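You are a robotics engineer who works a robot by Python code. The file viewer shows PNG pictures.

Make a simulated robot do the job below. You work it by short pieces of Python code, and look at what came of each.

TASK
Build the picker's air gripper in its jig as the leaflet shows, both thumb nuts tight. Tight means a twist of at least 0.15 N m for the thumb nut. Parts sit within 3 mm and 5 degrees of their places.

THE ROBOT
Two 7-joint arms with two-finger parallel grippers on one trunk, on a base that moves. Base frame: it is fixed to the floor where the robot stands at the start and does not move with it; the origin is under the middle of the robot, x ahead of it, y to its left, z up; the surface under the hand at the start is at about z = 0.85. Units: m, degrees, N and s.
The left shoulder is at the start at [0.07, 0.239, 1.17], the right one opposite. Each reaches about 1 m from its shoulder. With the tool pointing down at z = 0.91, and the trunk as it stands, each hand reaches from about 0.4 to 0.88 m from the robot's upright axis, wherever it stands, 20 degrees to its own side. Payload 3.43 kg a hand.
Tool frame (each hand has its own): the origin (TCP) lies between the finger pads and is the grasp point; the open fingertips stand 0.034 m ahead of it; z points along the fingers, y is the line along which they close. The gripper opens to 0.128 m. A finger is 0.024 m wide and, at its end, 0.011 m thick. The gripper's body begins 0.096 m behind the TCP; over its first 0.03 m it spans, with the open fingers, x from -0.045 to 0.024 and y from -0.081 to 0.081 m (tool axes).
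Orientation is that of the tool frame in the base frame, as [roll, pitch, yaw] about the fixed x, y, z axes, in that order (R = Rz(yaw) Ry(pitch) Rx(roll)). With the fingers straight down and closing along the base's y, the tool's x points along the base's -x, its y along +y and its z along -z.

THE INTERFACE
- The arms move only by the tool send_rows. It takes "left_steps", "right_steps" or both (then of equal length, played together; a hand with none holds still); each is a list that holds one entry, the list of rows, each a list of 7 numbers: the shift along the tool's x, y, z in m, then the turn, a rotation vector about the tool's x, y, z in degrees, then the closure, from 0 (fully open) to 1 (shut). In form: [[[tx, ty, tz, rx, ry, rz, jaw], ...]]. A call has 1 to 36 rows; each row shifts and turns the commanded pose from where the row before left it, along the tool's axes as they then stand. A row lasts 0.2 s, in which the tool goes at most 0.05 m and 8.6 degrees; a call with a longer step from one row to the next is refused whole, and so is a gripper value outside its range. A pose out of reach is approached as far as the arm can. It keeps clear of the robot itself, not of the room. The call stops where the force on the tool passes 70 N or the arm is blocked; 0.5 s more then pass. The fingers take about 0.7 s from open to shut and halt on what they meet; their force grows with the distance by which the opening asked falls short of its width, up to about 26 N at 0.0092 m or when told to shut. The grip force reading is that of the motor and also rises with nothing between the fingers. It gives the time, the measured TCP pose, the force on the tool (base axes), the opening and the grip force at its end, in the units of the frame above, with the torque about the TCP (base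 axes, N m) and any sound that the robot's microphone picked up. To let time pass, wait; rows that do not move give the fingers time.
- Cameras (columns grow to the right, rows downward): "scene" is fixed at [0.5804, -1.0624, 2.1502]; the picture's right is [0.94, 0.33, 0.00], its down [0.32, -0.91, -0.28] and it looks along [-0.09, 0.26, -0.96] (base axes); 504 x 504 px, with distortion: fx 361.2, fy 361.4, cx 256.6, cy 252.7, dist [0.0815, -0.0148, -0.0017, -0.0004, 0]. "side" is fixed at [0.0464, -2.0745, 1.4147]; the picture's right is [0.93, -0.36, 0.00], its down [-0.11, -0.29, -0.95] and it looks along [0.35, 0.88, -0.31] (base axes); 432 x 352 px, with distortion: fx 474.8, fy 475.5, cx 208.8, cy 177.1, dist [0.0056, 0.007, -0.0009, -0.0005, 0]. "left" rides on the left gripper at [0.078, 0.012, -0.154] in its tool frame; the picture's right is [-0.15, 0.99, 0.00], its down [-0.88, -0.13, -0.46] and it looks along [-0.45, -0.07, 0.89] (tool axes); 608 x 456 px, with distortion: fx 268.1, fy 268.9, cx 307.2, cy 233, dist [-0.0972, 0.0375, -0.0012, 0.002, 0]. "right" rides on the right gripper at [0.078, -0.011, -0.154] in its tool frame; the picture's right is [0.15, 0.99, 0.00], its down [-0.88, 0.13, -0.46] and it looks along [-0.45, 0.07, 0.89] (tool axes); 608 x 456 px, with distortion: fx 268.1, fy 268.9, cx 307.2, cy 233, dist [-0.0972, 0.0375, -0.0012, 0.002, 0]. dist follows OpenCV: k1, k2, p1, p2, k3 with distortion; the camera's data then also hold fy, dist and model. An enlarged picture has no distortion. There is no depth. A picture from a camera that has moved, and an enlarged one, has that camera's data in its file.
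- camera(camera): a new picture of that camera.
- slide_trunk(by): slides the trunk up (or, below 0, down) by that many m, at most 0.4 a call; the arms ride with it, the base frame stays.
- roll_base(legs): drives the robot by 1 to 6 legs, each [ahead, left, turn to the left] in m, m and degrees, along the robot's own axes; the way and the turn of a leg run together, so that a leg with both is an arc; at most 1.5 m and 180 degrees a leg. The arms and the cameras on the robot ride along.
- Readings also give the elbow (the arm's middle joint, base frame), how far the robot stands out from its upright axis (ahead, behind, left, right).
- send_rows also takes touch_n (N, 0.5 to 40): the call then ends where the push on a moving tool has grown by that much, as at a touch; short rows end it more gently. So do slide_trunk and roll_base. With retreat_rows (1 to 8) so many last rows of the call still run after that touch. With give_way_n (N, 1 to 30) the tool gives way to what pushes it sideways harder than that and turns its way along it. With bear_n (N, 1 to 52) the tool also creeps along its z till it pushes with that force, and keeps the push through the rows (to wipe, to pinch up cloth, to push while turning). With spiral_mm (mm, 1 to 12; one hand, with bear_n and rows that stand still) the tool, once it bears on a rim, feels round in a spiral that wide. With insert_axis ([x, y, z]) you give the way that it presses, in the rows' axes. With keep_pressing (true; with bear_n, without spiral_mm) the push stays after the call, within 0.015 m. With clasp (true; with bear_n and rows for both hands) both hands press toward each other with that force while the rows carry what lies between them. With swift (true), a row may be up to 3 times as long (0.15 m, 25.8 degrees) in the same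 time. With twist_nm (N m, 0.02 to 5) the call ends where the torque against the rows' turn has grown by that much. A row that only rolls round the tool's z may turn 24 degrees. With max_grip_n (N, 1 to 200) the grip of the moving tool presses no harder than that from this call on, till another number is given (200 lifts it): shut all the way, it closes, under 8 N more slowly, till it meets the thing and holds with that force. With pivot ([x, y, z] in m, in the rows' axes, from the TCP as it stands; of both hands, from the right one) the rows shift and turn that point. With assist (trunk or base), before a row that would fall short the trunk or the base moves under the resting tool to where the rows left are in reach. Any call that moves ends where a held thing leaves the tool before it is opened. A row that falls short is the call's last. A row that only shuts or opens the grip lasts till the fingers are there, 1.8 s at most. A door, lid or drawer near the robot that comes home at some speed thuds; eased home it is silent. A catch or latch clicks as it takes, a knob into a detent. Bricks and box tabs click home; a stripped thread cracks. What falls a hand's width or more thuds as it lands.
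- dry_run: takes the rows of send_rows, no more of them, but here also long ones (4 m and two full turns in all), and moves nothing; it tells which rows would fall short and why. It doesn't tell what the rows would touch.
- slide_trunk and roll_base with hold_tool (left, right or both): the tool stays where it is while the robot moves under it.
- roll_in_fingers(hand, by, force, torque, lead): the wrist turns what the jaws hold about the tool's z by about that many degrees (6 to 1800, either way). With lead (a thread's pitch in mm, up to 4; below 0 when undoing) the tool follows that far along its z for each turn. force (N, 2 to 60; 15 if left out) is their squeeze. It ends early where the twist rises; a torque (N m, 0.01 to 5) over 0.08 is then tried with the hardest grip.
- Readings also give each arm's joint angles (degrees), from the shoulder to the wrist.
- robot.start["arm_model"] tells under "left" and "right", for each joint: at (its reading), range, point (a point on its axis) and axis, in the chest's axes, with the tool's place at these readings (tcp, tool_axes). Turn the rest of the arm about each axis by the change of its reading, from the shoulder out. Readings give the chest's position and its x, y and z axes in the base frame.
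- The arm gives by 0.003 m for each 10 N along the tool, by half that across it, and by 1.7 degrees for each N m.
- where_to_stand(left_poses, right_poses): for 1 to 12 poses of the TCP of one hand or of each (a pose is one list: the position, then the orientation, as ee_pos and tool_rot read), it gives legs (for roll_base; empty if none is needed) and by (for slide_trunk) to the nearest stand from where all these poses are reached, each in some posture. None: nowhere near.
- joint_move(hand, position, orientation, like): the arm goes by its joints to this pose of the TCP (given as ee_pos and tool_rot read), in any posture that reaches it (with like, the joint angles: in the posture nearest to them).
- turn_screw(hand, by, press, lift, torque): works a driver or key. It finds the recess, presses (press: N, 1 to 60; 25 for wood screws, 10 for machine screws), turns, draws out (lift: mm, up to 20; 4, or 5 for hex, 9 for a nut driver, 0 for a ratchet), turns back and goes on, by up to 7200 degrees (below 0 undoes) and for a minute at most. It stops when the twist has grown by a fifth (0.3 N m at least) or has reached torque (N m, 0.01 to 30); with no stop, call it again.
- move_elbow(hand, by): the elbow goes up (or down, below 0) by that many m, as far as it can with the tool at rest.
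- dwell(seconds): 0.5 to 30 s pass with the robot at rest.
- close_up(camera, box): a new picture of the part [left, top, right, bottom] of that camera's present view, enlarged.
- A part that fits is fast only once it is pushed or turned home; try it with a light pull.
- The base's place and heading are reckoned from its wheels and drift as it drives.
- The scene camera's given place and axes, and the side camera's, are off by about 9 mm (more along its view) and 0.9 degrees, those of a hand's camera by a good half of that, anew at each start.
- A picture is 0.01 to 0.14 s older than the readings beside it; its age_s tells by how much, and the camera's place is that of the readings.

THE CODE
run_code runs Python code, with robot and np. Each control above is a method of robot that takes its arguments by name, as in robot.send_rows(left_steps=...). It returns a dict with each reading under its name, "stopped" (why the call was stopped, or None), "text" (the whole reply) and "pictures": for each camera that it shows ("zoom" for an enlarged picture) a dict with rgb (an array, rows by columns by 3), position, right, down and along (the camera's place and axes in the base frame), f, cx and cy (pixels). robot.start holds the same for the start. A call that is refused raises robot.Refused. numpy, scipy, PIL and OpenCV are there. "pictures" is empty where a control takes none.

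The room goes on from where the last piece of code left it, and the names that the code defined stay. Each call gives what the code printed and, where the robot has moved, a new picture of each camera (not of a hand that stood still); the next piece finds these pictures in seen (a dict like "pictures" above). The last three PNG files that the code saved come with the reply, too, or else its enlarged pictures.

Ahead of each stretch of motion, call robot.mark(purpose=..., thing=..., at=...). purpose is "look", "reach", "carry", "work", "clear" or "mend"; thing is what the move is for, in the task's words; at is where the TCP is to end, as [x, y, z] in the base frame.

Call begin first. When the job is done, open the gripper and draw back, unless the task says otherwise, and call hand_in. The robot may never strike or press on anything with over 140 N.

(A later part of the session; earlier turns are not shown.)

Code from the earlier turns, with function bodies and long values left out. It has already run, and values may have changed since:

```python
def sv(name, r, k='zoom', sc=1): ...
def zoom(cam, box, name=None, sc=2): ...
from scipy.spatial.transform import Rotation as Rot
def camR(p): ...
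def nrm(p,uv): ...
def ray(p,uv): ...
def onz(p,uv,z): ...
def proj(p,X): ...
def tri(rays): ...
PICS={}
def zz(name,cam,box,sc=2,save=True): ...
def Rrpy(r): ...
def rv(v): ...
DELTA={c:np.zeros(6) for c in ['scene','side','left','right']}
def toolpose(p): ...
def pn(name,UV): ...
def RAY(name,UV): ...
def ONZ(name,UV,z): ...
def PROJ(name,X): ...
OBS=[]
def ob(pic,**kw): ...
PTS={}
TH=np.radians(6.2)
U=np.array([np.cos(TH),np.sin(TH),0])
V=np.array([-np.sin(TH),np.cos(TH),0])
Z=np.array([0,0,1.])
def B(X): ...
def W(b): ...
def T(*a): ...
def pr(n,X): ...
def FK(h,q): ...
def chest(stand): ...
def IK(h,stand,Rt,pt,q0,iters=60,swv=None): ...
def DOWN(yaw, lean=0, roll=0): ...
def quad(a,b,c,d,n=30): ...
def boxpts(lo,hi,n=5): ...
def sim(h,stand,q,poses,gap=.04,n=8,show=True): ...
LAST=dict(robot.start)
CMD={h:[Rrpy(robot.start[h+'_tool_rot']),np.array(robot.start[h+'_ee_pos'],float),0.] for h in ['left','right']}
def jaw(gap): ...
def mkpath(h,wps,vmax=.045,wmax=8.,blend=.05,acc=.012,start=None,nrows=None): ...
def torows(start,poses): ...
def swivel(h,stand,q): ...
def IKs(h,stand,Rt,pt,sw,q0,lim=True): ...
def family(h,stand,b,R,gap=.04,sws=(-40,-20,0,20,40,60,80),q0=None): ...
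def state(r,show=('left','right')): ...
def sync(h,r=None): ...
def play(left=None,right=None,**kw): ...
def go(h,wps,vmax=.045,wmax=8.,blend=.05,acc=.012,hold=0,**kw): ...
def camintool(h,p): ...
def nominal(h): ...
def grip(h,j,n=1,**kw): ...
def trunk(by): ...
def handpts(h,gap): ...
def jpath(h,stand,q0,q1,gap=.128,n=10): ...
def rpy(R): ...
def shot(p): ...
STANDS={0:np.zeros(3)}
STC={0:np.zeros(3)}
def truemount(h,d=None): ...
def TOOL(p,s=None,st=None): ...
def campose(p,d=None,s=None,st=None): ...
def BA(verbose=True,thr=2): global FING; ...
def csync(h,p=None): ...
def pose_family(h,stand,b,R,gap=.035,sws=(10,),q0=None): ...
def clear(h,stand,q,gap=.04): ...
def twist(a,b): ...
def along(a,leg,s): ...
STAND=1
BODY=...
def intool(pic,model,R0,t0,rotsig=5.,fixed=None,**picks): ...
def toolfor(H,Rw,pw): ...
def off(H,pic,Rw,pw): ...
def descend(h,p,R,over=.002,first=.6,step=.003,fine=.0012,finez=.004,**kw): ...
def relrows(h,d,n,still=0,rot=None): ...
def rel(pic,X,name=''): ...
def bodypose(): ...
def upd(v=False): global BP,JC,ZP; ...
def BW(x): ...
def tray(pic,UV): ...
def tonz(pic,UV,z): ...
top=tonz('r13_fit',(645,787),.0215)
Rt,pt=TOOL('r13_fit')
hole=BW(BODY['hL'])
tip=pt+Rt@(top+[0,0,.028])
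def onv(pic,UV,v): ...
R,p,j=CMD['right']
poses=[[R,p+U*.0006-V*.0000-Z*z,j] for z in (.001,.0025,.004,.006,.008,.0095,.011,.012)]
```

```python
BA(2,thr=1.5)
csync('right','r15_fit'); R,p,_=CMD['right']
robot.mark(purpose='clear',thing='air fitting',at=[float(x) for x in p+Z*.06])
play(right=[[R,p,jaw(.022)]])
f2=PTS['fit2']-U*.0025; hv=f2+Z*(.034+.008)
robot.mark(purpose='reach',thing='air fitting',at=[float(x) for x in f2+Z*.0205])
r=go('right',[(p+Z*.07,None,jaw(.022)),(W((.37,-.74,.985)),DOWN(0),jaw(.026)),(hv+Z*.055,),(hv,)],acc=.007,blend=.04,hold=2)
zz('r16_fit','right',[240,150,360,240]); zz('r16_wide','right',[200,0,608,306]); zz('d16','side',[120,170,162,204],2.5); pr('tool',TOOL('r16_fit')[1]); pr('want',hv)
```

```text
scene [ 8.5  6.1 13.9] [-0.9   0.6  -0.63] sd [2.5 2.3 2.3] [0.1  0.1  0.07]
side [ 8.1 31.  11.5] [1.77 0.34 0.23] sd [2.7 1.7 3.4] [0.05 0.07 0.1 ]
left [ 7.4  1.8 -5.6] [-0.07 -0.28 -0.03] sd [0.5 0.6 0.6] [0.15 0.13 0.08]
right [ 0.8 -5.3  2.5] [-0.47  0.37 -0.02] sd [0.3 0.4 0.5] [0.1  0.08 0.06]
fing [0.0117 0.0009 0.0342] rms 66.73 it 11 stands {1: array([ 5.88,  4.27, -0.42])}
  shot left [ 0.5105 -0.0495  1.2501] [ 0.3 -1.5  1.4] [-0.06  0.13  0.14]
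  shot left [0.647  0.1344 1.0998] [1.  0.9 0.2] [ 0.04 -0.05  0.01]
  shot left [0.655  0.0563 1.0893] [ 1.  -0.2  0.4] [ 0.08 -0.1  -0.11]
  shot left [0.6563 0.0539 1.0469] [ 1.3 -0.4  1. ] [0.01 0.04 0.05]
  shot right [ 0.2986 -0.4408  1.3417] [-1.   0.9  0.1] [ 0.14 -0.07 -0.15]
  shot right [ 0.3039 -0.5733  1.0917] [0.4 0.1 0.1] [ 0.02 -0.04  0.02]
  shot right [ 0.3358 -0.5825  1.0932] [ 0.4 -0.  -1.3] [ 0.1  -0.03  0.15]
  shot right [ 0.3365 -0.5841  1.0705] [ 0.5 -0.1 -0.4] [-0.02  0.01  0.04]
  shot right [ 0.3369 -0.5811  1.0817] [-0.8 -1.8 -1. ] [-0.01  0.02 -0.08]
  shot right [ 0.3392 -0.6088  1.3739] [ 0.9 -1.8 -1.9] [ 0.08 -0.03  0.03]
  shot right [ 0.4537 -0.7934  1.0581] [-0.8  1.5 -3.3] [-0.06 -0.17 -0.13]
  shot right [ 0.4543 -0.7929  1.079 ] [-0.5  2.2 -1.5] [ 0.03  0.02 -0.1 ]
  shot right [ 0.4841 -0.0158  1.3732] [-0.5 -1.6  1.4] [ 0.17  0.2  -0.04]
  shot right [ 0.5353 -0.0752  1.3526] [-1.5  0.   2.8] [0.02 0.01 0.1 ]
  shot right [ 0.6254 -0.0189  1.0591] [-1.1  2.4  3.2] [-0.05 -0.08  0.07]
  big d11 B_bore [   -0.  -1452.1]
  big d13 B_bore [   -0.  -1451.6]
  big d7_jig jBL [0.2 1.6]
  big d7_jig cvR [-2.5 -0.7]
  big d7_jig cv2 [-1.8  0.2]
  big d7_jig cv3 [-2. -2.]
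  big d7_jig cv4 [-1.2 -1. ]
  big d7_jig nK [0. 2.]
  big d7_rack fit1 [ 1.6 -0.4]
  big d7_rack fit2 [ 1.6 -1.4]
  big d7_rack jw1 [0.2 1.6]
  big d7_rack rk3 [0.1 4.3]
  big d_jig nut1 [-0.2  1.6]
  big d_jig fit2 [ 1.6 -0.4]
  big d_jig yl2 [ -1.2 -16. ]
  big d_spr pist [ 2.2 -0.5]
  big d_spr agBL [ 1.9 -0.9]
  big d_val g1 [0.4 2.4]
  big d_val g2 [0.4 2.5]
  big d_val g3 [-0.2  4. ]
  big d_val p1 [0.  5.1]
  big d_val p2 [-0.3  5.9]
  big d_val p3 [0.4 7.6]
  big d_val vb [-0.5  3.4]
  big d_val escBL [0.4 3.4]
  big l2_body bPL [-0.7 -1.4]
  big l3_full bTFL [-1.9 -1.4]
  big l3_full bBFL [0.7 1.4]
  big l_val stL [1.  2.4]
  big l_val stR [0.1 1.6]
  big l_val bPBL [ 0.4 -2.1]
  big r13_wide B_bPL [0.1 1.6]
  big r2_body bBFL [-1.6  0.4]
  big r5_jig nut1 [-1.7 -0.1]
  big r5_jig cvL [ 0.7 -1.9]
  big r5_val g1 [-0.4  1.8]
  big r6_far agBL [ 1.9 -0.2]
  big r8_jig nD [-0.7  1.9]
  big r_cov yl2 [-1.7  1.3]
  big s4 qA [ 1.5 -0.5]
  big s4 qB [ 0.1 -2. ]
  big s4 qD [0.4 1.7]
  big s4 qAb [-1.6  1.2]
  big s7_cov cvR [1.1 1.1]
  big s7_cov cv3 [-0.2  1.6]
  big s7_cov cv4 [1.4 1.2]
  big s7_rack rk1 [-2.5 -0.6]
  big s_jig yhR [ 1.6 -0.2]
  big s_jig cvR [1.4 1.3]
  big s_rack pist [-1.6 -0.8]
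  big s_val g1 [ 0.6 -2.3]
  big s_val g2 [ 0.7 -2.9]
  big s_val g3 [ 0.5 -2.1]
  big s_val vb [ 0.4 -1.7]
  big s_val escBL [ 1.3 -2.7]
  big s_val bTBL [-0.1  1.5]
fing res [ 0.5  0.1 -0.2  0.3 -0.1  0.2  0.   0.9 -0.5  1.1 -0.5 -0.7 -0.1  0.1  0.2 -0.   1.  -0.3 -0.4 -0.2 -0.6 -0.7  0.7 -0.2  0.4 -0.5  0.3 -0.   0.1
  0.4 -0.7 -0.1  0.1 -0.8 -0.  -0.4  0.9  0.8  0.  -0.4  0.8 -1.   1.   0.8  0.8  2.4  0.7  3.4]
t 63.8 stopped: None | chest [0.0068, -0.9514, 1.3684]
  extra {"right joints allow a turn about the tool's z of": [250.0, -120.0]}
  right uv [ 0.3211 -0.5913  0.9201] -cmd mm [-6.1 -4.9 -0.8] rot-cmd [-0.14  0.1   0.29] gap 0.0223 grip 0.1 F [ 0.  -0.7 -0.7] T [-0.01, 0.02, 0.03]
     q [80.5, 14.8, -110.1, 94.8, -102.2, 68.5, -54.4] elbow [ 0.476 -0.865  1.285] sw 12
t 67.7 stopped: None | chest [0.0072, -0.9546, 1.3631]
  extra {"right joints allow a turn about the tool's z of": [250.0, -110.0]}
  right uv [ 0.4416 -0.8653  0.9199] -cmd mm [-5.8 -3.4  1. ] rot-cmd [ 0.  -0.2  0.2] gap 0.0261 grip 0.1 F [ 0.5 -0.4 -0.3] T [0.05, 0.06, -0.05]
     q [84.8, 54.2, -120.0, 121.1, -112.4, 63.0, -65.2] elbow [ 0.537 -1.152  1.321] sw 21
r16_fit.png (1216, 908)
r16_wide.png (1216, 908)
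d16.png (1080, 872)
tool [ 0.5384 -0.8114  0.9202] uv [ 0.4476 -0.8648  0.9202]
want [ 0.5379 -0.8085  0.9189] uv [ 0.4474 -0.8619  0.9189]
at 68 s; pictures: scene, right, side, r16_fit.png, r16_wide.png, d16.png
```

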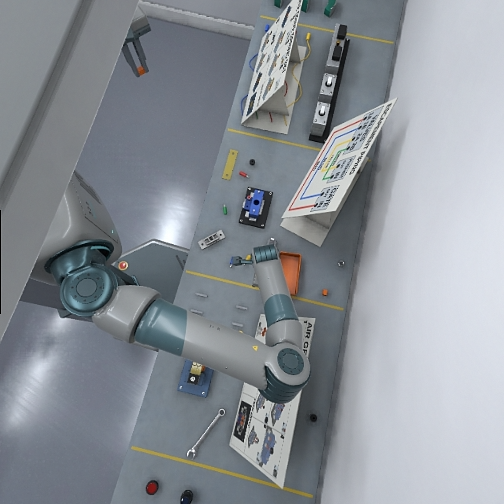

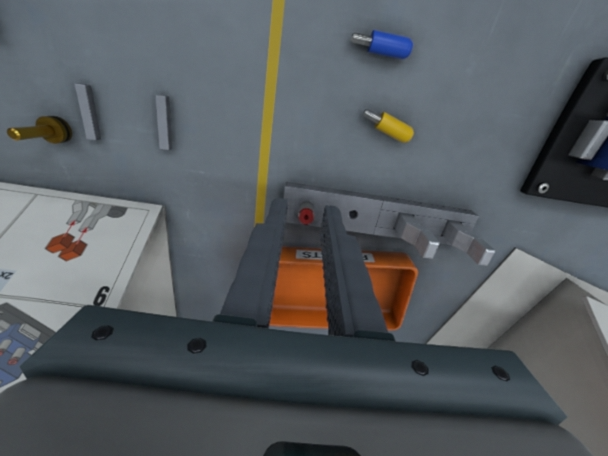

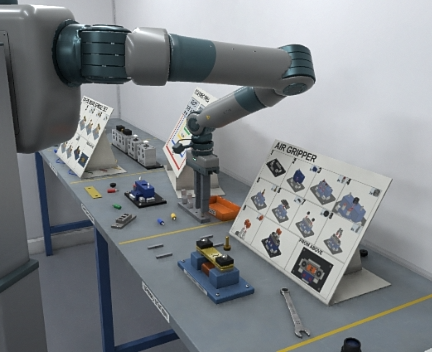

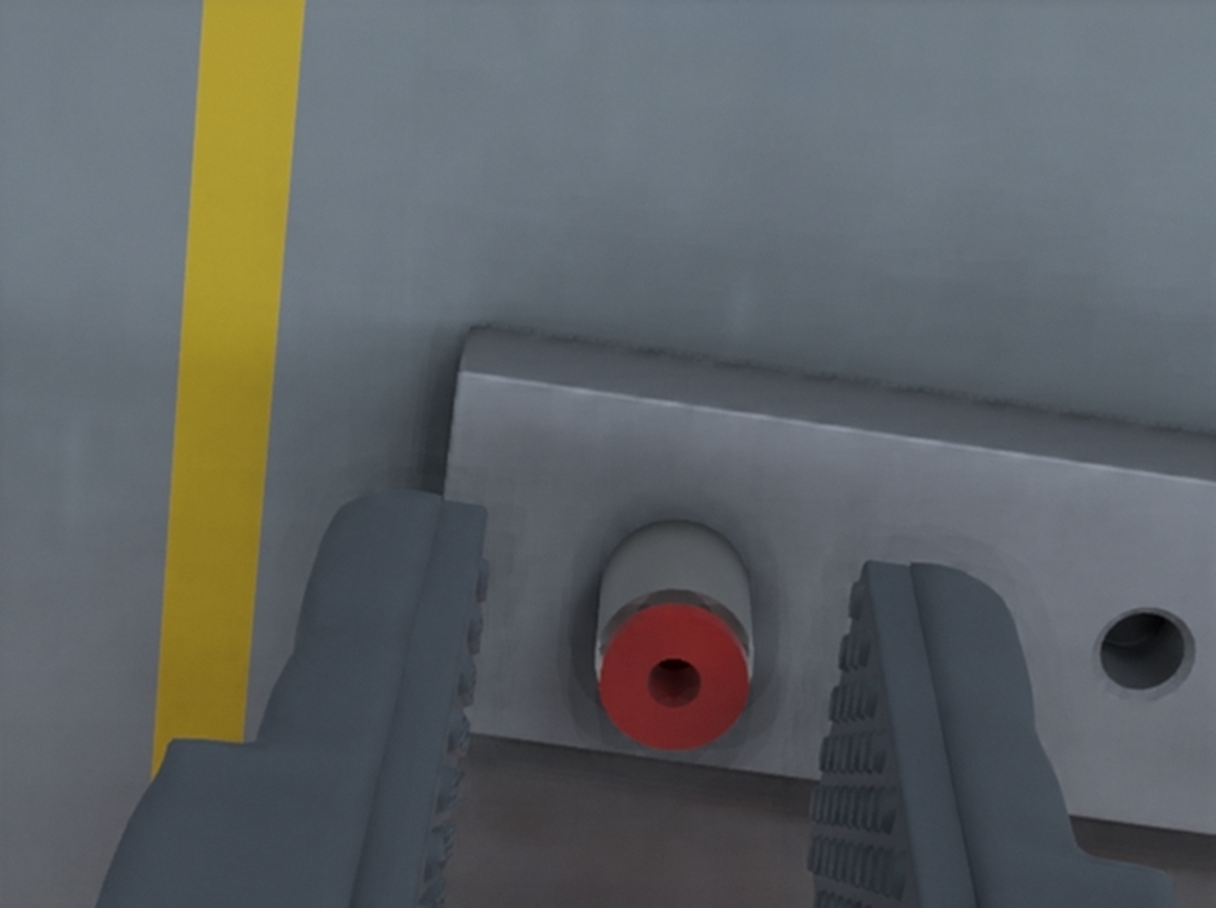

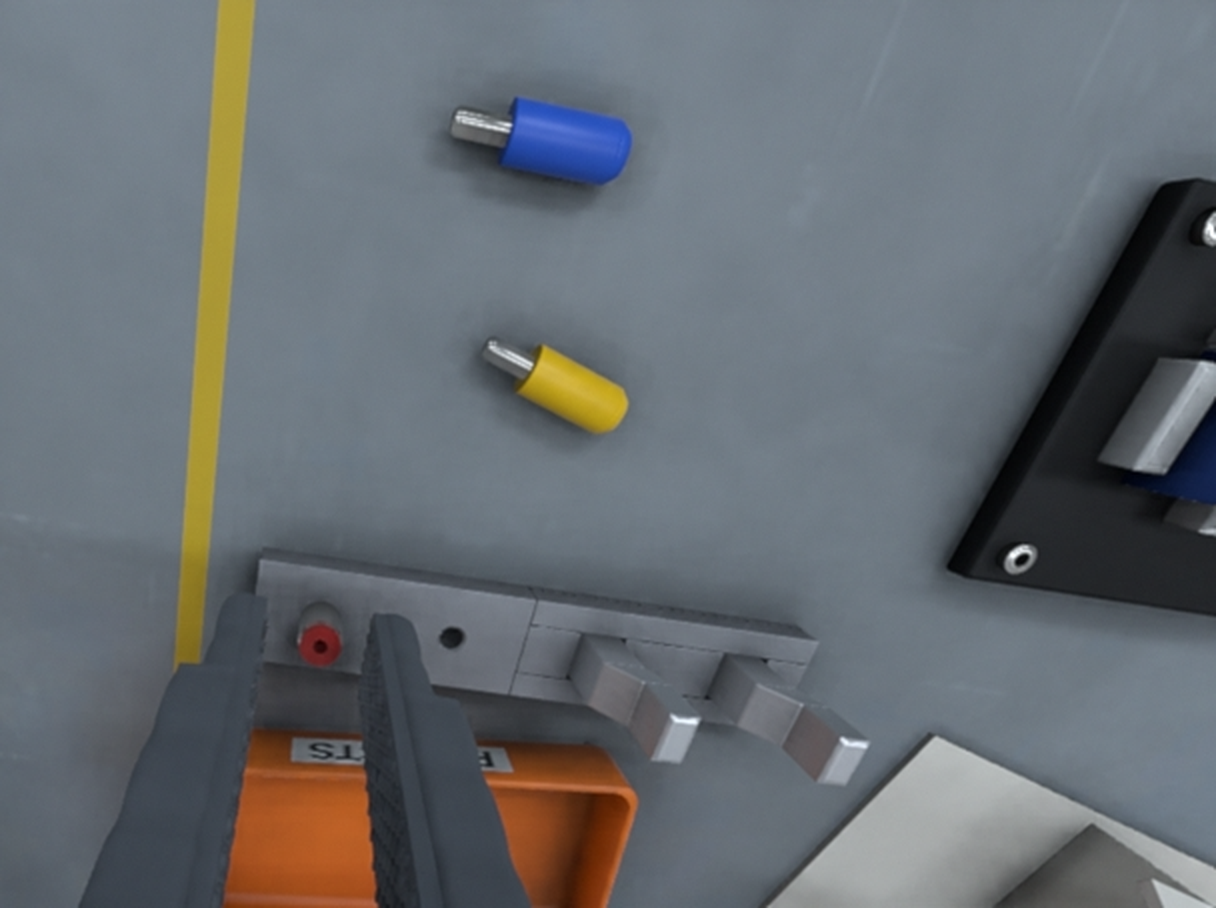

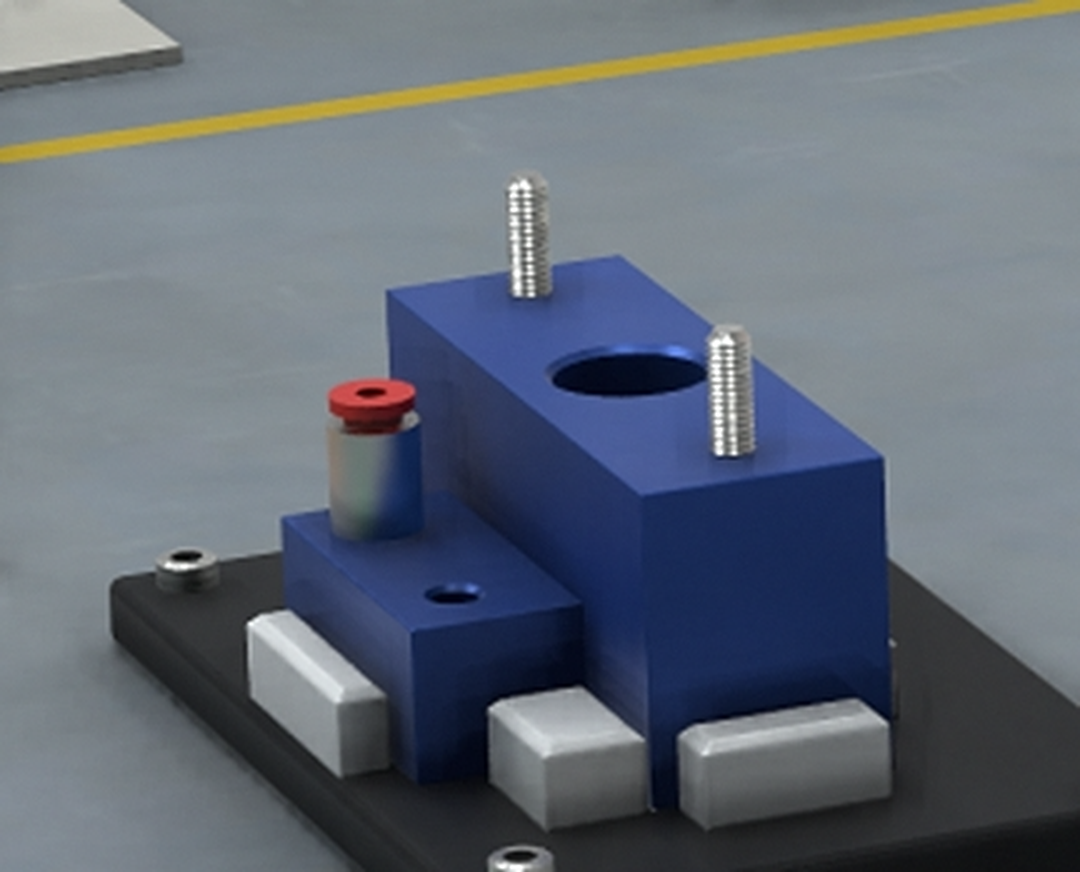

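```python
_BA0=BA
def BA(verbose=True,thr=2):
    global OBS
    full=OBS; cen={}
    for pc,k,uv in full: cen.setdefault(k,[]).append(np.array(PICS[pc]['position']))
    ok={k for k,v in cen.items() if np.ptp(np.array(v),axis=0).max()>.08}
    for k in list(PTS):
        if k not in ok: del PTS[k]
    OBS=[o for o in full if o[1] in ok]
    try: _BA0(verbose,thr)
    finally: OBS=full
DELTA['side']=np.r_[np.array([10.8,.6,1.5])/1000,np.radians([.7,.3,.21])]
ob('r16_fit',fit2=(674,682),rk1=(458,371))
ob('r16_wide',jBR=(1020,558),rk3=(818,641),jw2=(676,739),jw1=(843,761),nL=(1160,358))
upd(True)
rel('r16_fit',PTS['fit2'])
csync('right','r16_fit')
g=PTS['fit2']-U*.0028+Z*.0205
r=descend('right',g,CMD['right'][0],over=0,first=.4,step=.005,fine=.002)
zz('r17_fit','right',[240,165,360,255]); pr('tool',TOOL('r17_fit')[1]); pr('want',g)
```

```text
scene [ 7.4  6.6 11.2] [-0.99  0.58 -0.6 ] sd [2.5 2.2 2.2] [0.09 0.1  0.07]
side [11.   0.2  0.4] [0.69 0.3  0.17] sd [2.7 1.5 3.2] [0.05 0.07 0.09]
left [ 7.5  2.1 -5.8] [-0.01 -0.31 -0.  ] sd [0.5 0.6 0.6] [0.15 0.13 0.08]
right [ 2.2 -4.8  1.7] [-0.37  0.02 -0.13] sd [0.3 0.4 0.5] [0.09 0.08 0.06]
fing [0.0118 0.0009 0.034 ] rms 0.47 it 3 stands {1: array([ 5.38,  1.21, -0.21])}
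  big l3_full bTFL [-2.  -1.6]
  big l_val stL [0.9 2.3]
  big r8_jig nD [-0.6  2.1]
  big s4 qB [ 0.1 -2.2]
fing res [ 0.2  0.3 -0.4  0.8  0.1  0.   0.4  1.   0.3  0.8  0.3 -1.3 -0.8  0.4 -0.3  0.4  0.6 -0.1 -0.2 -0.2 -1.  -0.6  0.9 -0.2 -0.  -0.3  0.5 -0.   0.4
  0.2 -0.4 -0.4 -0.2 -0.6 -0.3 -0.2  0.2  0.6 -0.3 -0.4  0.3 -0.1  0.3  0.4  0.3 -0.   0.5 -0.1]
body rel jig mm [0.78 0.48 0.15] yaw 0.04 rms 0.99
 minus tool, uv mm [  2.24   1.87 -38.7 ] tool tilt [ 0.06 -0.24  0.09]
t 69.4 stopped: None | chest [0.0072, -0.9546, 1.3631]
  extra {"right joints allow a turn about the tool's z of": [250.0, -110.0]}
  right uv [ 0.4418 -0.8645  0.9   ] -cmd mm [-5.1  0.8 -1.4] rot-cmd [-0.06  0.04  0.11] gap 0.0261 grip 0.1 F [ 0.1 -0.2  0.3] T [0.05, 0.0, 0.02]
     q [82.5, 53.0, -120.1, 119.0, -114.0, 61.7, -64.9] elbow [ 0.535 -1.143  1.31 ] sw 22
r17_fit.png (1216, 908)
tool [ 0.538  -0.8108  0.9004] uv [ 0.4473 -0.8642  0.9004]
want [ 0.5377 -0.812   0.9014] uv [ 0.4469 -0.8653  0.9014]
at 69 s; pictures: scene, right, side, r17_fit.png
```

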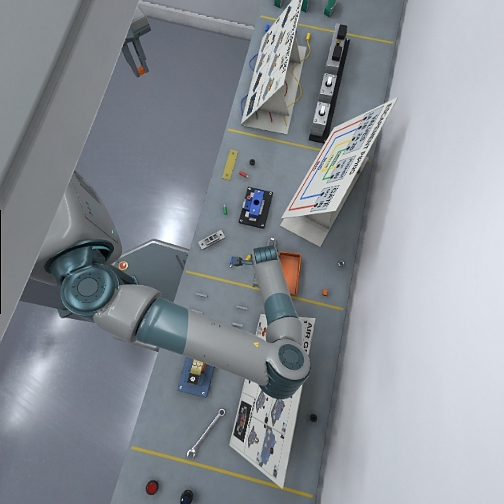

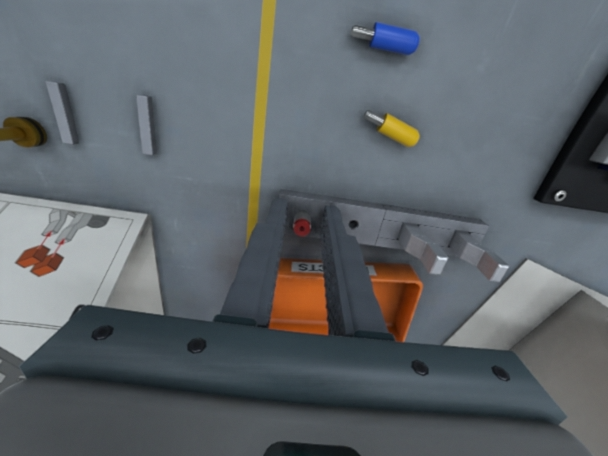

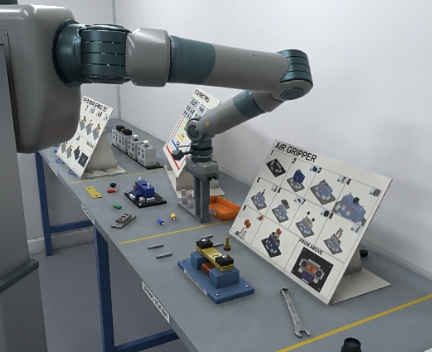

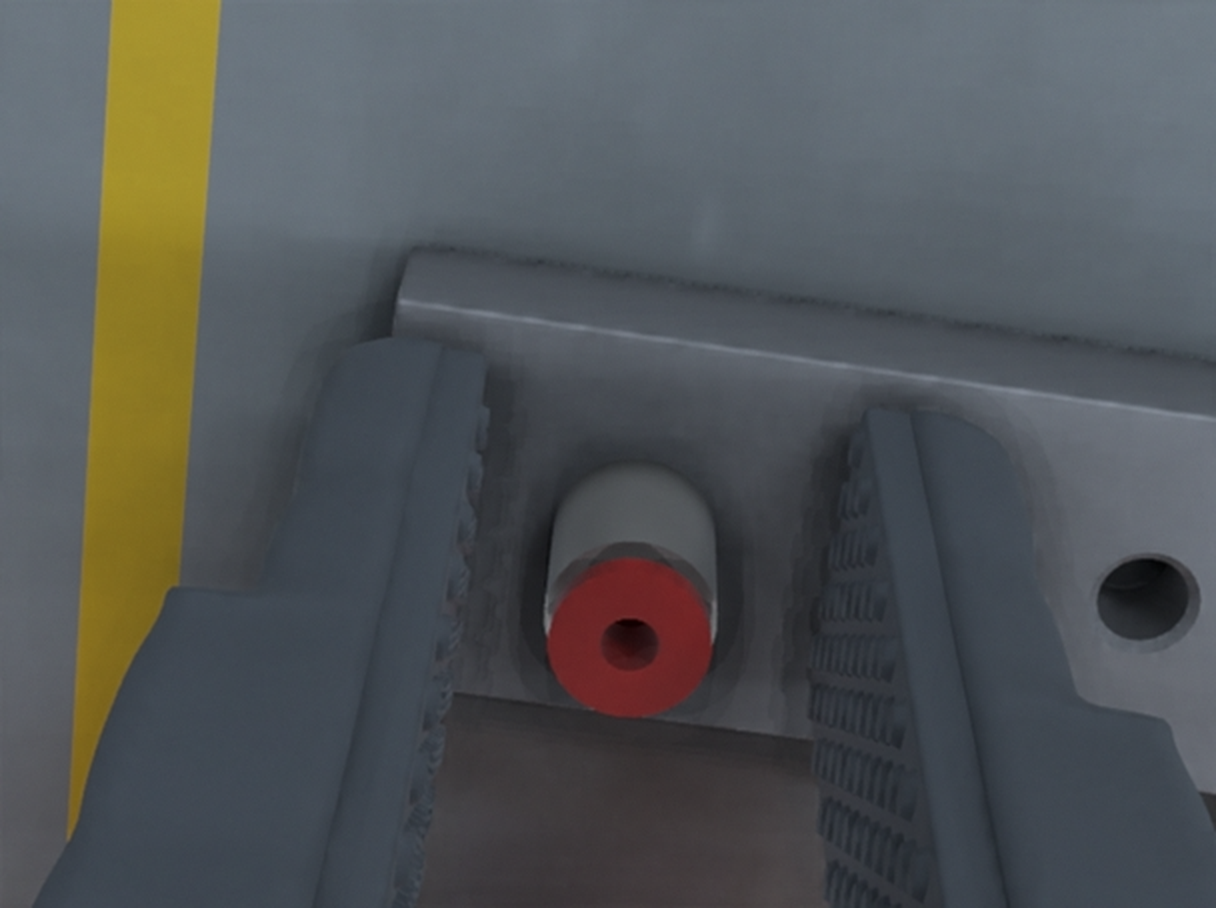

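```python
R,p,j=CMD['right']; p=p-V*.0008
play(right=[[R,p,jaw(.02)],[R,p,1.]],max_grip_n=7)
assert .009<LAST['right_finger_gap']<.013
zz('r18_fit','right',[240,165,360,255],save=False)
hole=BW(BODY['hR']); hv=hole-U*.0016+Z*.054
robot.mark(purpose='carry',thing='air fitting',at=[float(x) for x in hole-U*.003+Z*.04])
r=go('right',[(p+Z*.075,),(W((.35,-.72,1.0)),DOWN(0)),(hv+Z*.06,),(hv,)],acc=.006,blend=.04,hold=2,max_grip_n=18)
zz('r19_fit','right',[240,150,360,240]); zz('r19_wide','right',[210,120,430,285]); zz('d19b','side',[129,182,147,197],2.5); pr('tool',TOOL('r19_fit')[1]); pr('want',hv)
```

```text
t 70.8 stopped: None | chest [0.0072, -0.9546, 1.3631]
  extra {"right joints allow a turn about the tool's z of": [250.0, -110.0]}
  right uv [ 0.4409 -0.8656  0.8991] -cmd mm [-6.   0.5 -2.3] rot-cmd [-0.36  0.03  0.31] gap 0.0116 grip 9.6 F [ 0.4 -0.3 -0.2] T [-0.02, -0.02, -0.01]
     q [82.5, 53.0, -120.1, 119.0, -113.8, 61.8, -65.1] elbow [ 0.535 -1.143  1.31 ] sw 22
t 74.7 stopped: None | chest [0.007, -0.9527, 1.366]
  extra {"right joints allow a turn about the tool's z of": [230.0, -120.0]}
  right uv [ 0.3215 -0.6187  0.9343] -cmd mm [-6.1  1.3 -1.1] rot-cmd [-0.2  0.3  0.3] gap 0.0114 grip 16.1 F [ 0.2  1.2 -0.1] T [0.02, 0.0, -0.01]
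     q [82.2, 18.2, -110.7, 100.8, -102.2, 68.8, -52.2] elbow [ 0.49  -0.886  1.298] sw 12
r19_fit.png (1216, 908)
r19_wide.png (1216, 908)
d19b.png (1080, 872)
tool [ 0.3936 -0.5801  0.9319] uv [ 0.3286 -0.6192  0.9319]
want [ 0.3926 -0.581   0.9354] uv [ 0.3275 -0.62    0.9354]
at 75 s; pictures: scene, right, side, r19_fit.png, r19_wide.png, d19b.png
```

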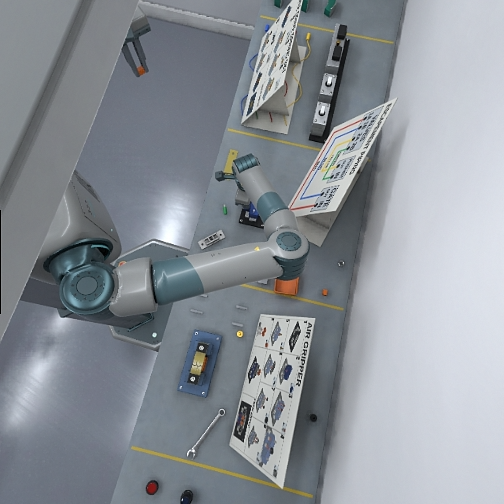

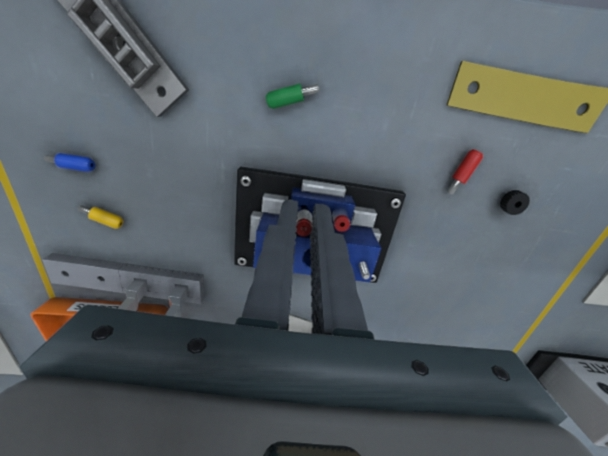

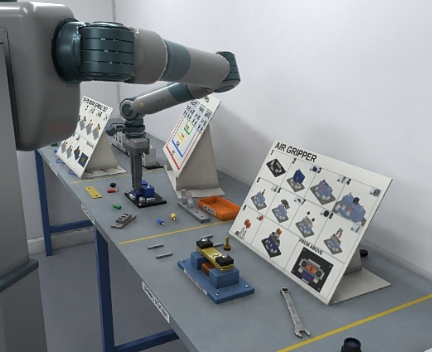

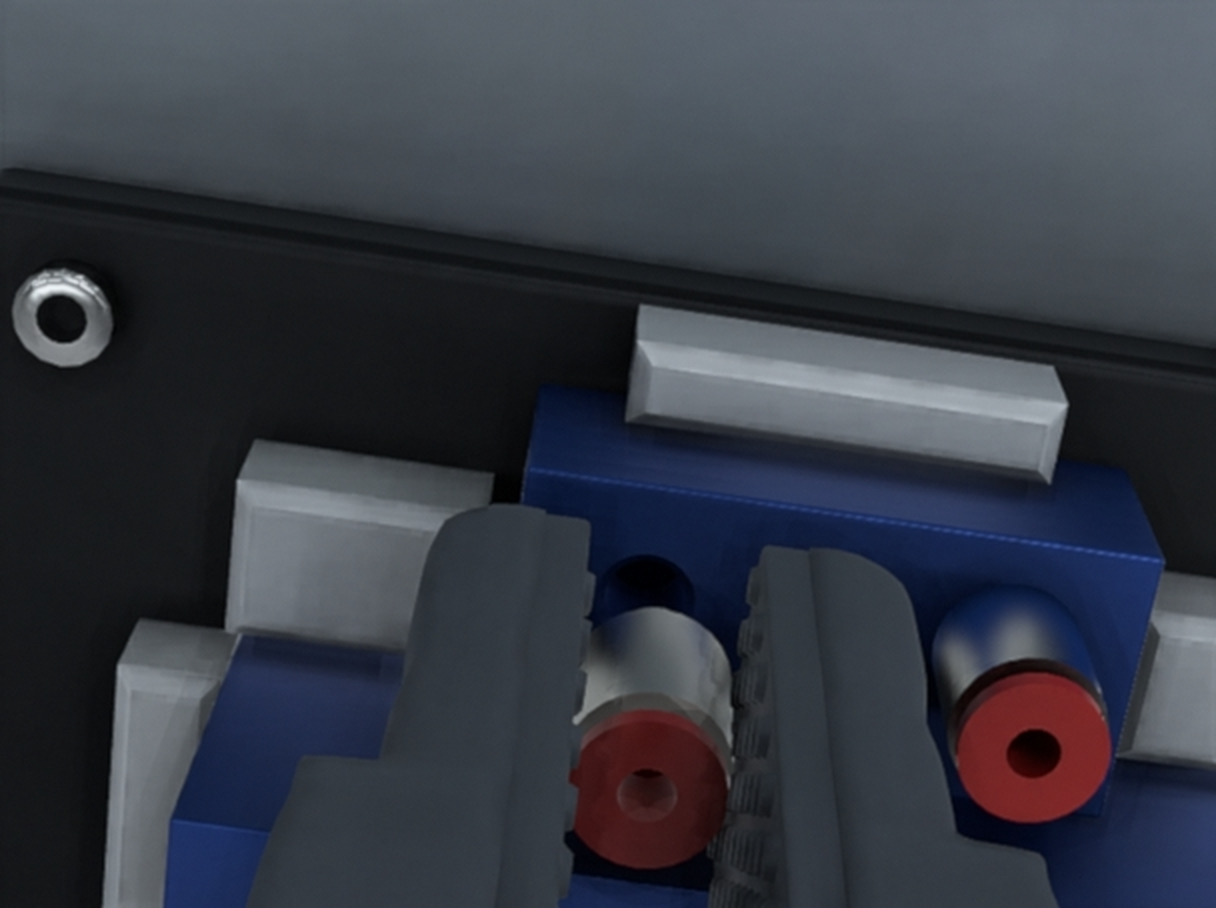

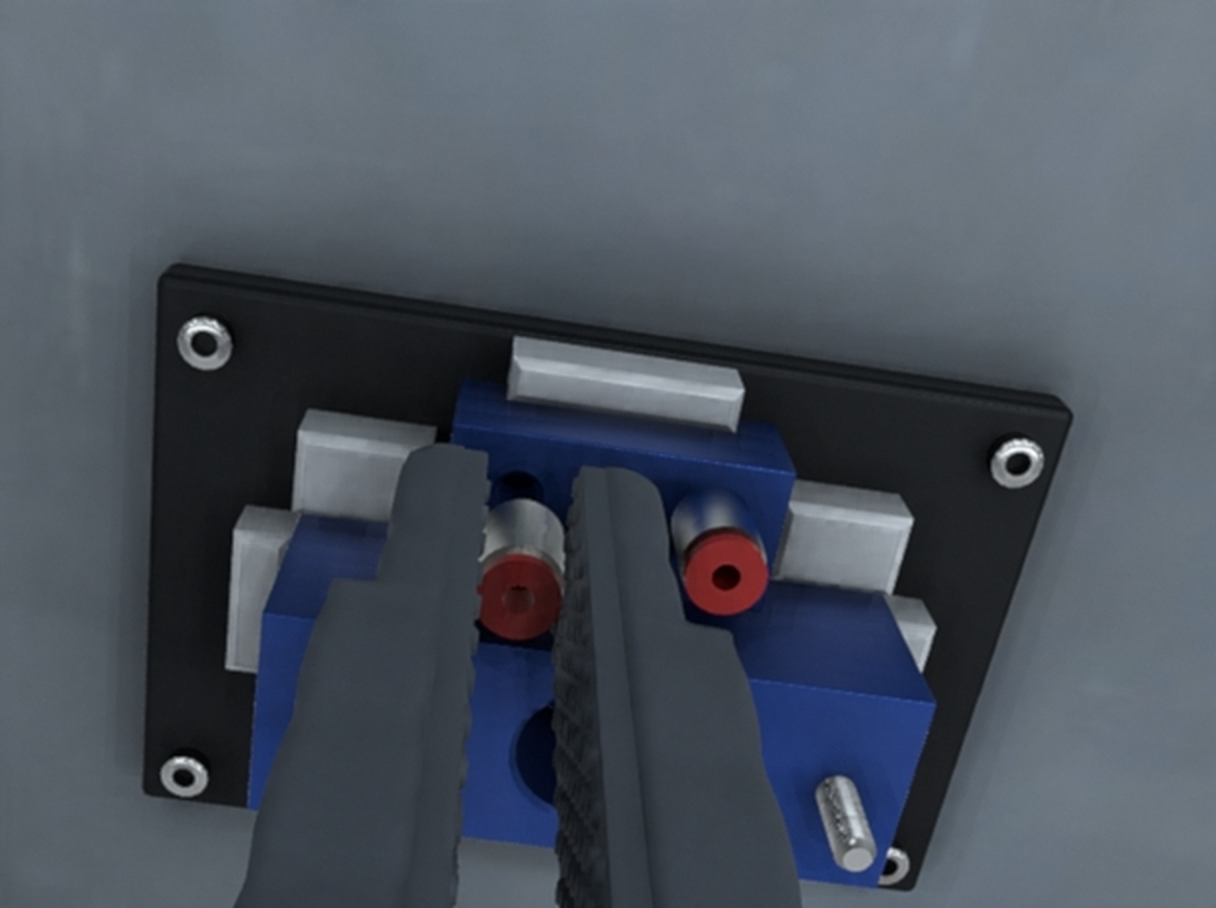

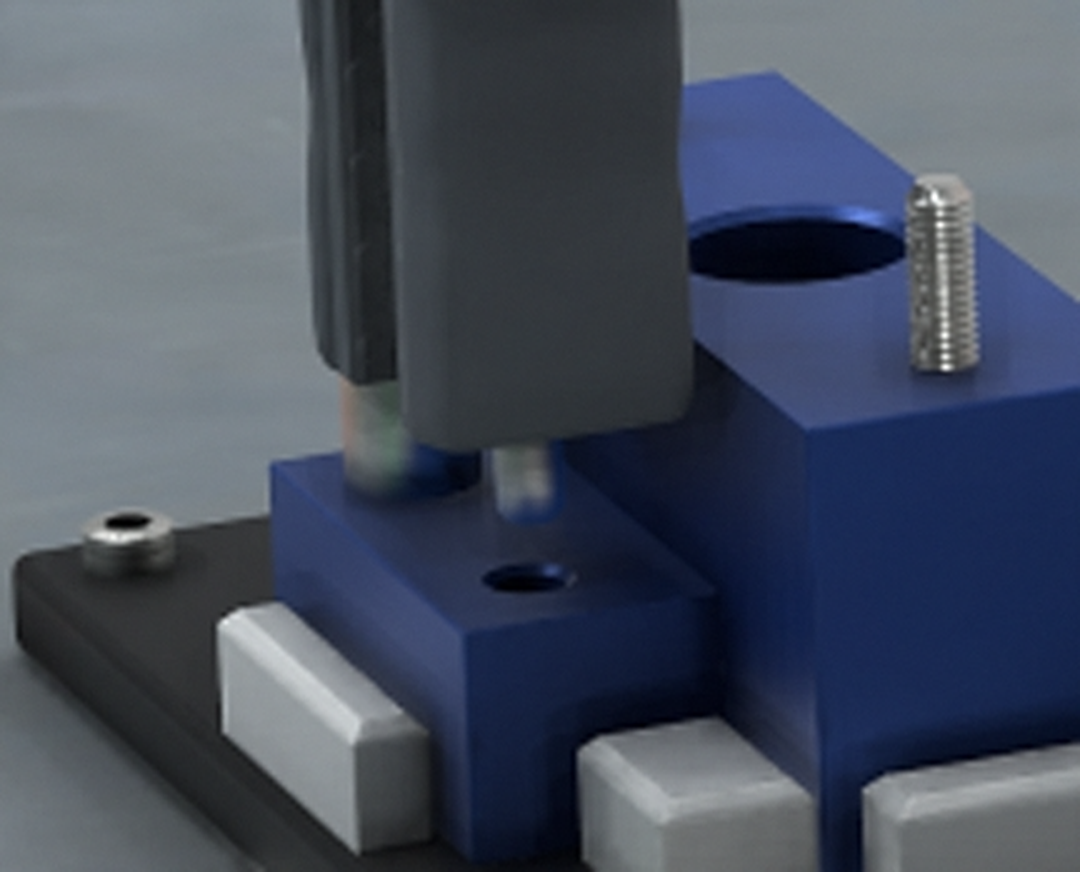

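```python
ob('r19_fit',jFR=(62,318),nM=(254,439),nA=(225,630),nL=(138,619),nE=(625,421),nF=(1053,484),B_bPR=(526,467),B_bPL=(1163,559),B_bTFR=(170,819),F_L=(1033,753))
ob('r19_wide',jFR=(205,343),jFL=(1017,462),jBR=(184,776),B_stL=(857,859),B_bTFL=(935,702),B_bTBR=(247,808),nD=(892,595))
ob('d16',jFL=(186,556),F_L=(372,392),B_hR=(454,594),B_stL=(526,175),B_stR=(729,329),B_bTFL=(386,291),B_bTFR=(643,496),B_bTBR=(883,458),B_bTBL=(620,255),B_bPL=(281,517),B_bPR=(411,632))
upd(True)
Rt,pt=TOOL('r19_fit'); hole=BW(BODY['hR'])
for zt in (.018,.0195):
    top=tonz('r19_fit',(647,794),zt); tip=pt+Rt@(top+[0,0,.028]); print(top*1000,'tip-hole',B(tip-hole)*1000,PROJ('d19b',tip),PROJ('d19b',hole),PROJ('r19_fit',hole))
print('side',B(onv('d19b',(528,516),tip@V)-onv('d19b',(530,578),hole@V))*1000, 'F_L',B(PTS['F_L']-BW(BODY['hL']))*1000)
```

```text
scene [ 7.2  6.6 11.2] [-0.99  0.59 -0.6 ] sd [2.4 2.2 2.2] [0.09 0.1  0.07]
side [10.9  0.2  0.1] [0.7  0.31 0.14] sd [2.7 1.4 3.2] [0.05 0.07 0.09]
left [ 7.5  2.1 -5.8] [-0.02 -0.32 -0.01] sd [0.5 0.6 0.6] [0.15 0.13 0.08]
right [ 2.2 -4.8  1.7] [-0.39  0.01 -0.13] sd [0.3 0.4 0.5] [0.09 0.07 0.06]
fing [0.0118 0.0009 0.034 ] rms 0.49 it 3 stands {1: array([ 5.43,  1.16, -0.2 ])}
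  big d16 jFL [-0.6  2.5]
  big l3_full bTFL [-2.  -1.6]
  big l_val stL [0.9 2.3]
  big r10_wide B_bTBR [-2.   0.6]
  big r8_jig nD [-0.6  2.1]
  big s4 qB [ 0.1 -2.2]
fing res [ 0.1  0.3 -0.4  0.8  0.1  0.   0.4  1.   0.3  0.8  0.4 -1.3 -0.8  0.4 -0.3  0.4  0.6 -0.1 -0.2 -0.2 -1.  -0.6  0.9 -0.2 -0.1 -0.3  0.5 -0.   0.4
  0.2 -0.4 -0.4 -0.2 -0.6 -0.3 -0.2  0.2  0.6 -0.3 -0.4  0.4 -0.1  0.4  0.4  0.3 -0.1  0.5 -0.1]
body rel jig mm [0.81 0.43 0.11] yaw 0.05 rms 0.93
[-1.6865 -0.0554 18.    ] tip-hole [0.8919 0.8023 5.842 ] [529.8914 511.7756] [526.4106 578.6131] [644.3861 597.308 ]
[-2.4307  0.0318 19.5   ] tip-hole [1.6262 0.8859 4.3369] [538.2611 526.3482] [526.4106 578.6131] [644.3861 597.308 ]
side [0.3948 0.8859 5.4471] F_L [ 0.3027  0.1206 19.3499]
at 75 s; pictures: none, as the robot has not moved
```

```python
csync('right','r19_fit'); R,p,j=CMD['right']; d=-U*.0005-V*.0007
poses=[[R,p+d*min(1,z/.0025)-Z*z,j] for z in (.0012,.0025,.004,.0055,.007,.009,.011,.013,.0145,.0155)]
r=play(right=poses,touch_n=7)
zz('r20_fit','right',[240,150,360,240]); zz('d20b','side',[129,182,147,197],2.5); pr('tool',TOOL('r20_fit')[1])
```

```text
t 77.2 stopped: None | chest [0.007, -0.9532, 1.3659]
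  extra {"right joints allow a turn about the tool's z of": [250.0, -120.0], 'heard': 'snap'}
  right uv [ 0.3217 -0.6202  0.92  ] -cmd mm [-6.5 -0.4  2.4] rot-cmd [-0.08 -0.17  0.13] gap 0.0114 grip 16.7 F [-0.6 -2.5  0.3] T [-0.01, -0.04, 0.0]
     q [80.9, 17.7, -111.3, 99.7, -103.3, 68.2, -52.2] elbow [ 0.486 -0.884  1.289] sw 12
r20_fit.png (1216, 908)
d20b.png (1080, 872)
tool [ 0.3925 -0.582   0.9186] uv [ 0.3273 -0.621   0.9186]
at 77 s; pictures: scene, right, side, r20_fit.png, d20b.png
```

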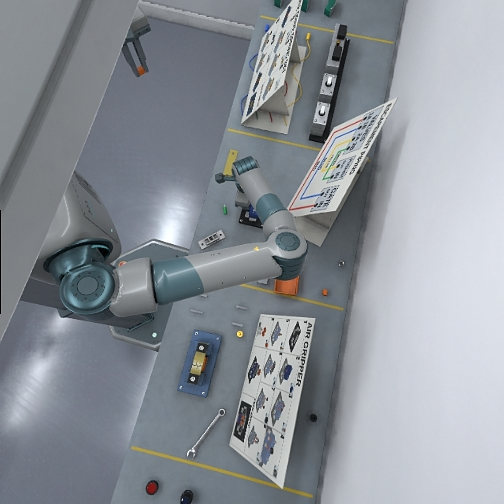

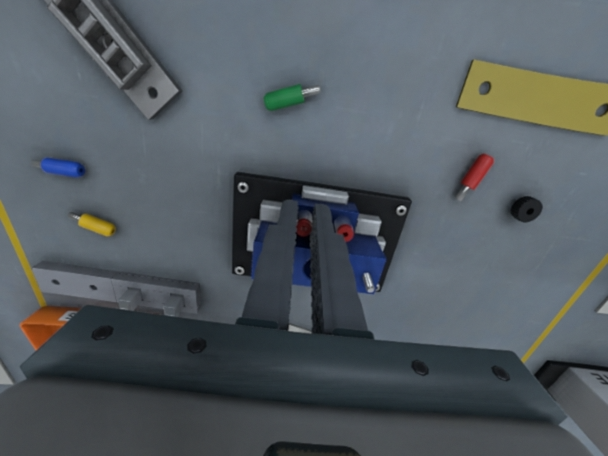

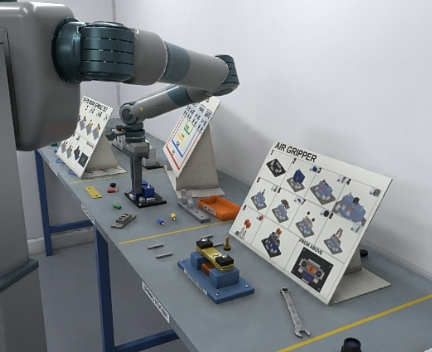

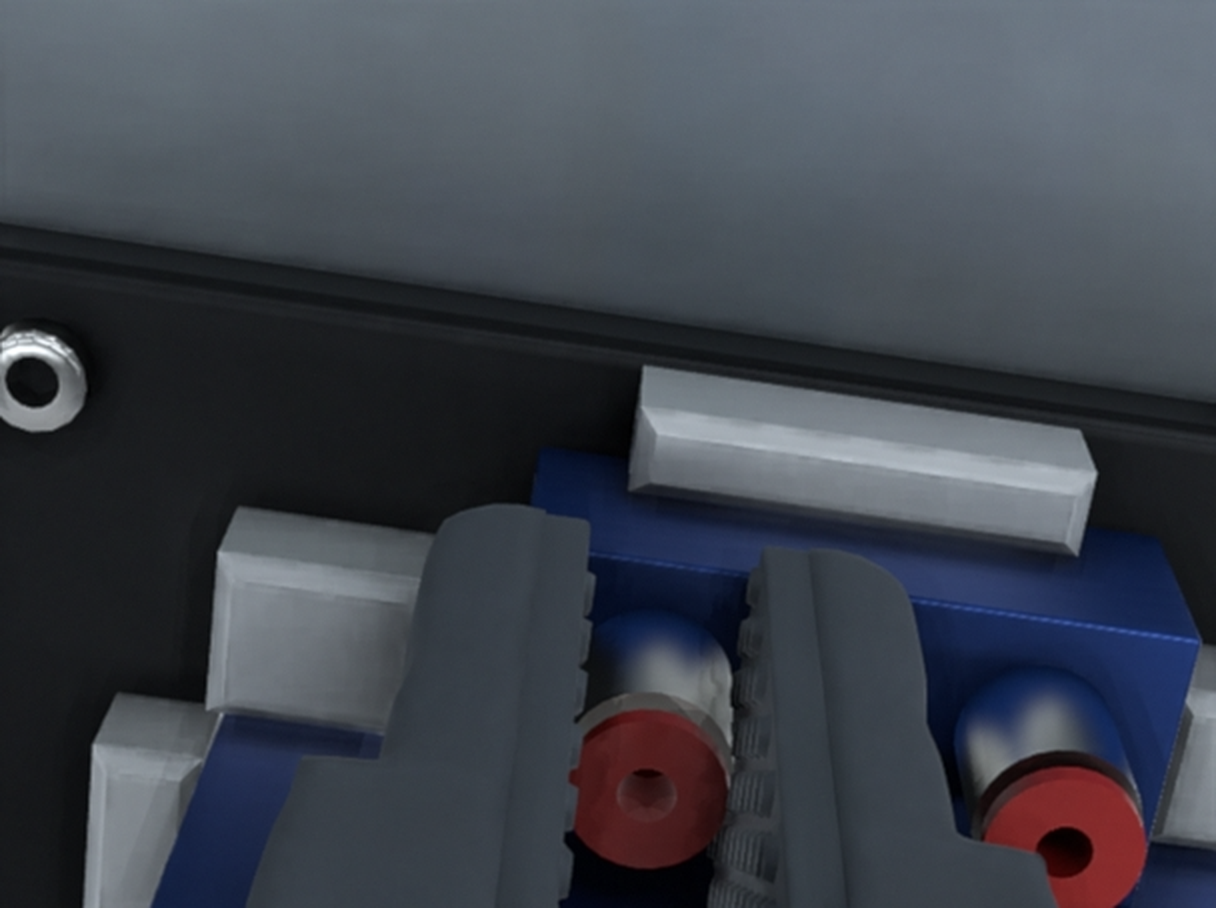

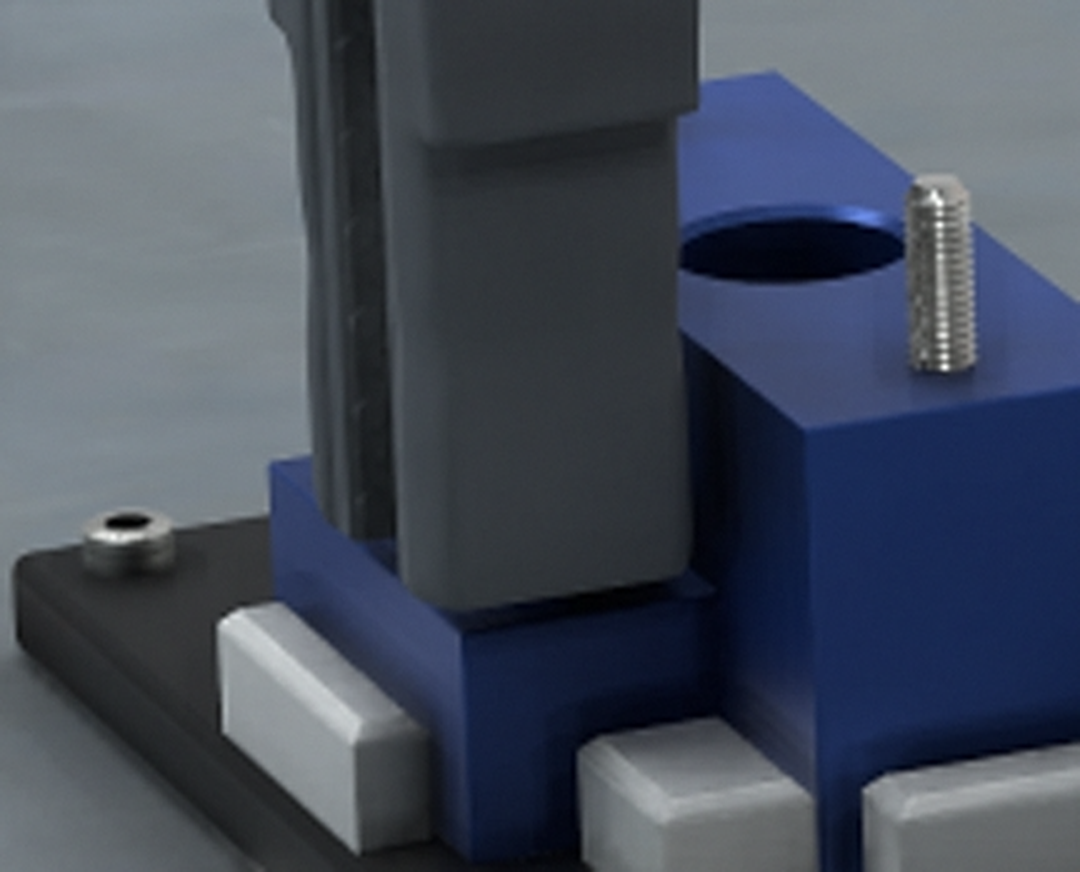

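```python
ob('s_spring',spr=(501,277)); ob('r6_far',spr=(996,812))
pr('spring',T('s_spring',(501,277),'r6_far',(996,812))); SPR=ONZ('s_spring',(501,277),.868); pr('spr',SPR)
def stand_now():
    c=np.array(LAST['chest position']); st=STANDS[STAND]; cc=STC[STAND]; c=cc+rv(Z*st[2])@(c-cc)+np.r_[st[:2],0]
    return (c@U,c@V,LAST['robot x, y, heading'][2]+np.degrees(st[2]-TH),c[2])
def simw(h,wps,gap=.03,every=2):
    st=stand_now(); q=np.array(LAST[h+'_joint angles']); ps=mkpath(h,wps); worst=(None,9); emax=0
    Rc,pc=chest(st); R0,p0,_,_=FK(h,q); d=Rc@p0+pc-CMD[h][1]; print('model offset',(B(d)*1000).round(1))
    for R,p,j in ps:
        q,e=IK(h,st,R,p,q); c,el=clear(h,st,q,gap); k=next(iter(c)); emax=max(e,emax)
        if c[k]<worst[1]: worst=(k,c[k],B(p).round(3))
    print(len(ps),'rows; worst',worst,'err %.3f'%emax,'end',q.round(0),el.round(2),c); return q
csync('right','r20_fit'); R,p,_=CMD['right']
hv=SPR-U*.003; hv[2]=.922
wps=[(p+Z*.075,None,jaw(.02)),(W((.42,-.81,.995)),DOWN(0),jaw(.034)),(W((.67,-.79,.99)),),(hv+Z*.05,),(hv,)]
simw('right',wps)
```

```text
spring [ 0.7884 -0.6634  0.8609] uv [ 0.7121 -0.7447  0.8609] [0.6, 0.6]
spr [ 0.7876 -0.6651  0.868 ] uv [ 0.7111 -0.7463  0.868 ]
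model offset [-2.7  2.9  3.4]
19 rows; worst ('wrist-wall', 0.015, array([ 0.708, -0.746,  0.945])) err 0.000 end [  80.   35. -109.   55.  -82.   65. -119.] [ 0.53 -1.    1.3 ] {'wrist-wall': 0.015, 'hand-wall': 0.015, 'fore-wall': 0.023}
at 77 s; pictures: none, as the robot has not moved
```

```python
robot.mark(purpose='clear',thing='air fitting',at=[float(x) for x in p+Z*.06])
play(right=[[R,p,jaw(.019)]])
robot.mark(purpose='reach',thing='spring',at=[float(x) for x in hv-Z*.03])
r=go('right',wps,acc=.007,blend=.05,hold=2)
zz('r21_spr','right',[240,150,360,240]); zz('r21_wide','right',[0,0,608,330]); zz('d21','side',[120,170,162,204],2.5); pr('tool',TOOL('r21_spr')[1]); pr('want',hv)
```

```text
t 78.0 stopped: None | chest [0.0069, -0.9528, 1.3659]
  extra {"right joints allow a turn about the tool's z of": [250.0, -120.0]}
  right uv [ 0.3207 -0.6181  0.9202] -cmd mm [-6.6  2.9  1.6] rot-cmd [-0.05 -0.07  0.12] gap 0.0193 grip 0.1 F [ 0.6 -0.5  0. ] T [-0.02, -0.02, 0.0]
     q [80.9, 17.6, -111.2, 99.5, -103.2, 68.2, -52.3] elbow [ 0.485 -0.884  1.291] sw 12
t 82.7 stopped: None | chest [0.0078, -0.9538, 1.3637]
  extra {"right joints allow a turn about the tool's z of": [290.0, -50.0]}
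  right uv [ 0.7019 -0.7425  0.9242] -cmd mm [-6.2  3.7  2.2] rot-cmd [ 0.2 -0.2  0.3] gap 0.0341 grip 0.0 F [0.  0.3 0.1] T [-0.03, 0.02, 0.02]
     q [81.2, 35.4, -109.2, 57.1, -82.7, 65.2, -117.0] elbow [ 0.532 -1.01   1.296] sw 19
r21_spr.png (1216, 908)
r21_wide.png (1216, 908)
d21.png (1080, 872)
tool [ 0.7849 -0.6644  0.9231] uv [ 0.7085 -0.7453  0.9231]
want [ 0.7846 -0.6654  0.922 ] uv [ 0.7081 -0.7463  0.922 ]
at 83 s; pictures: scene, right, side, r21_spr.png, r21_wide.png, d21.png
```

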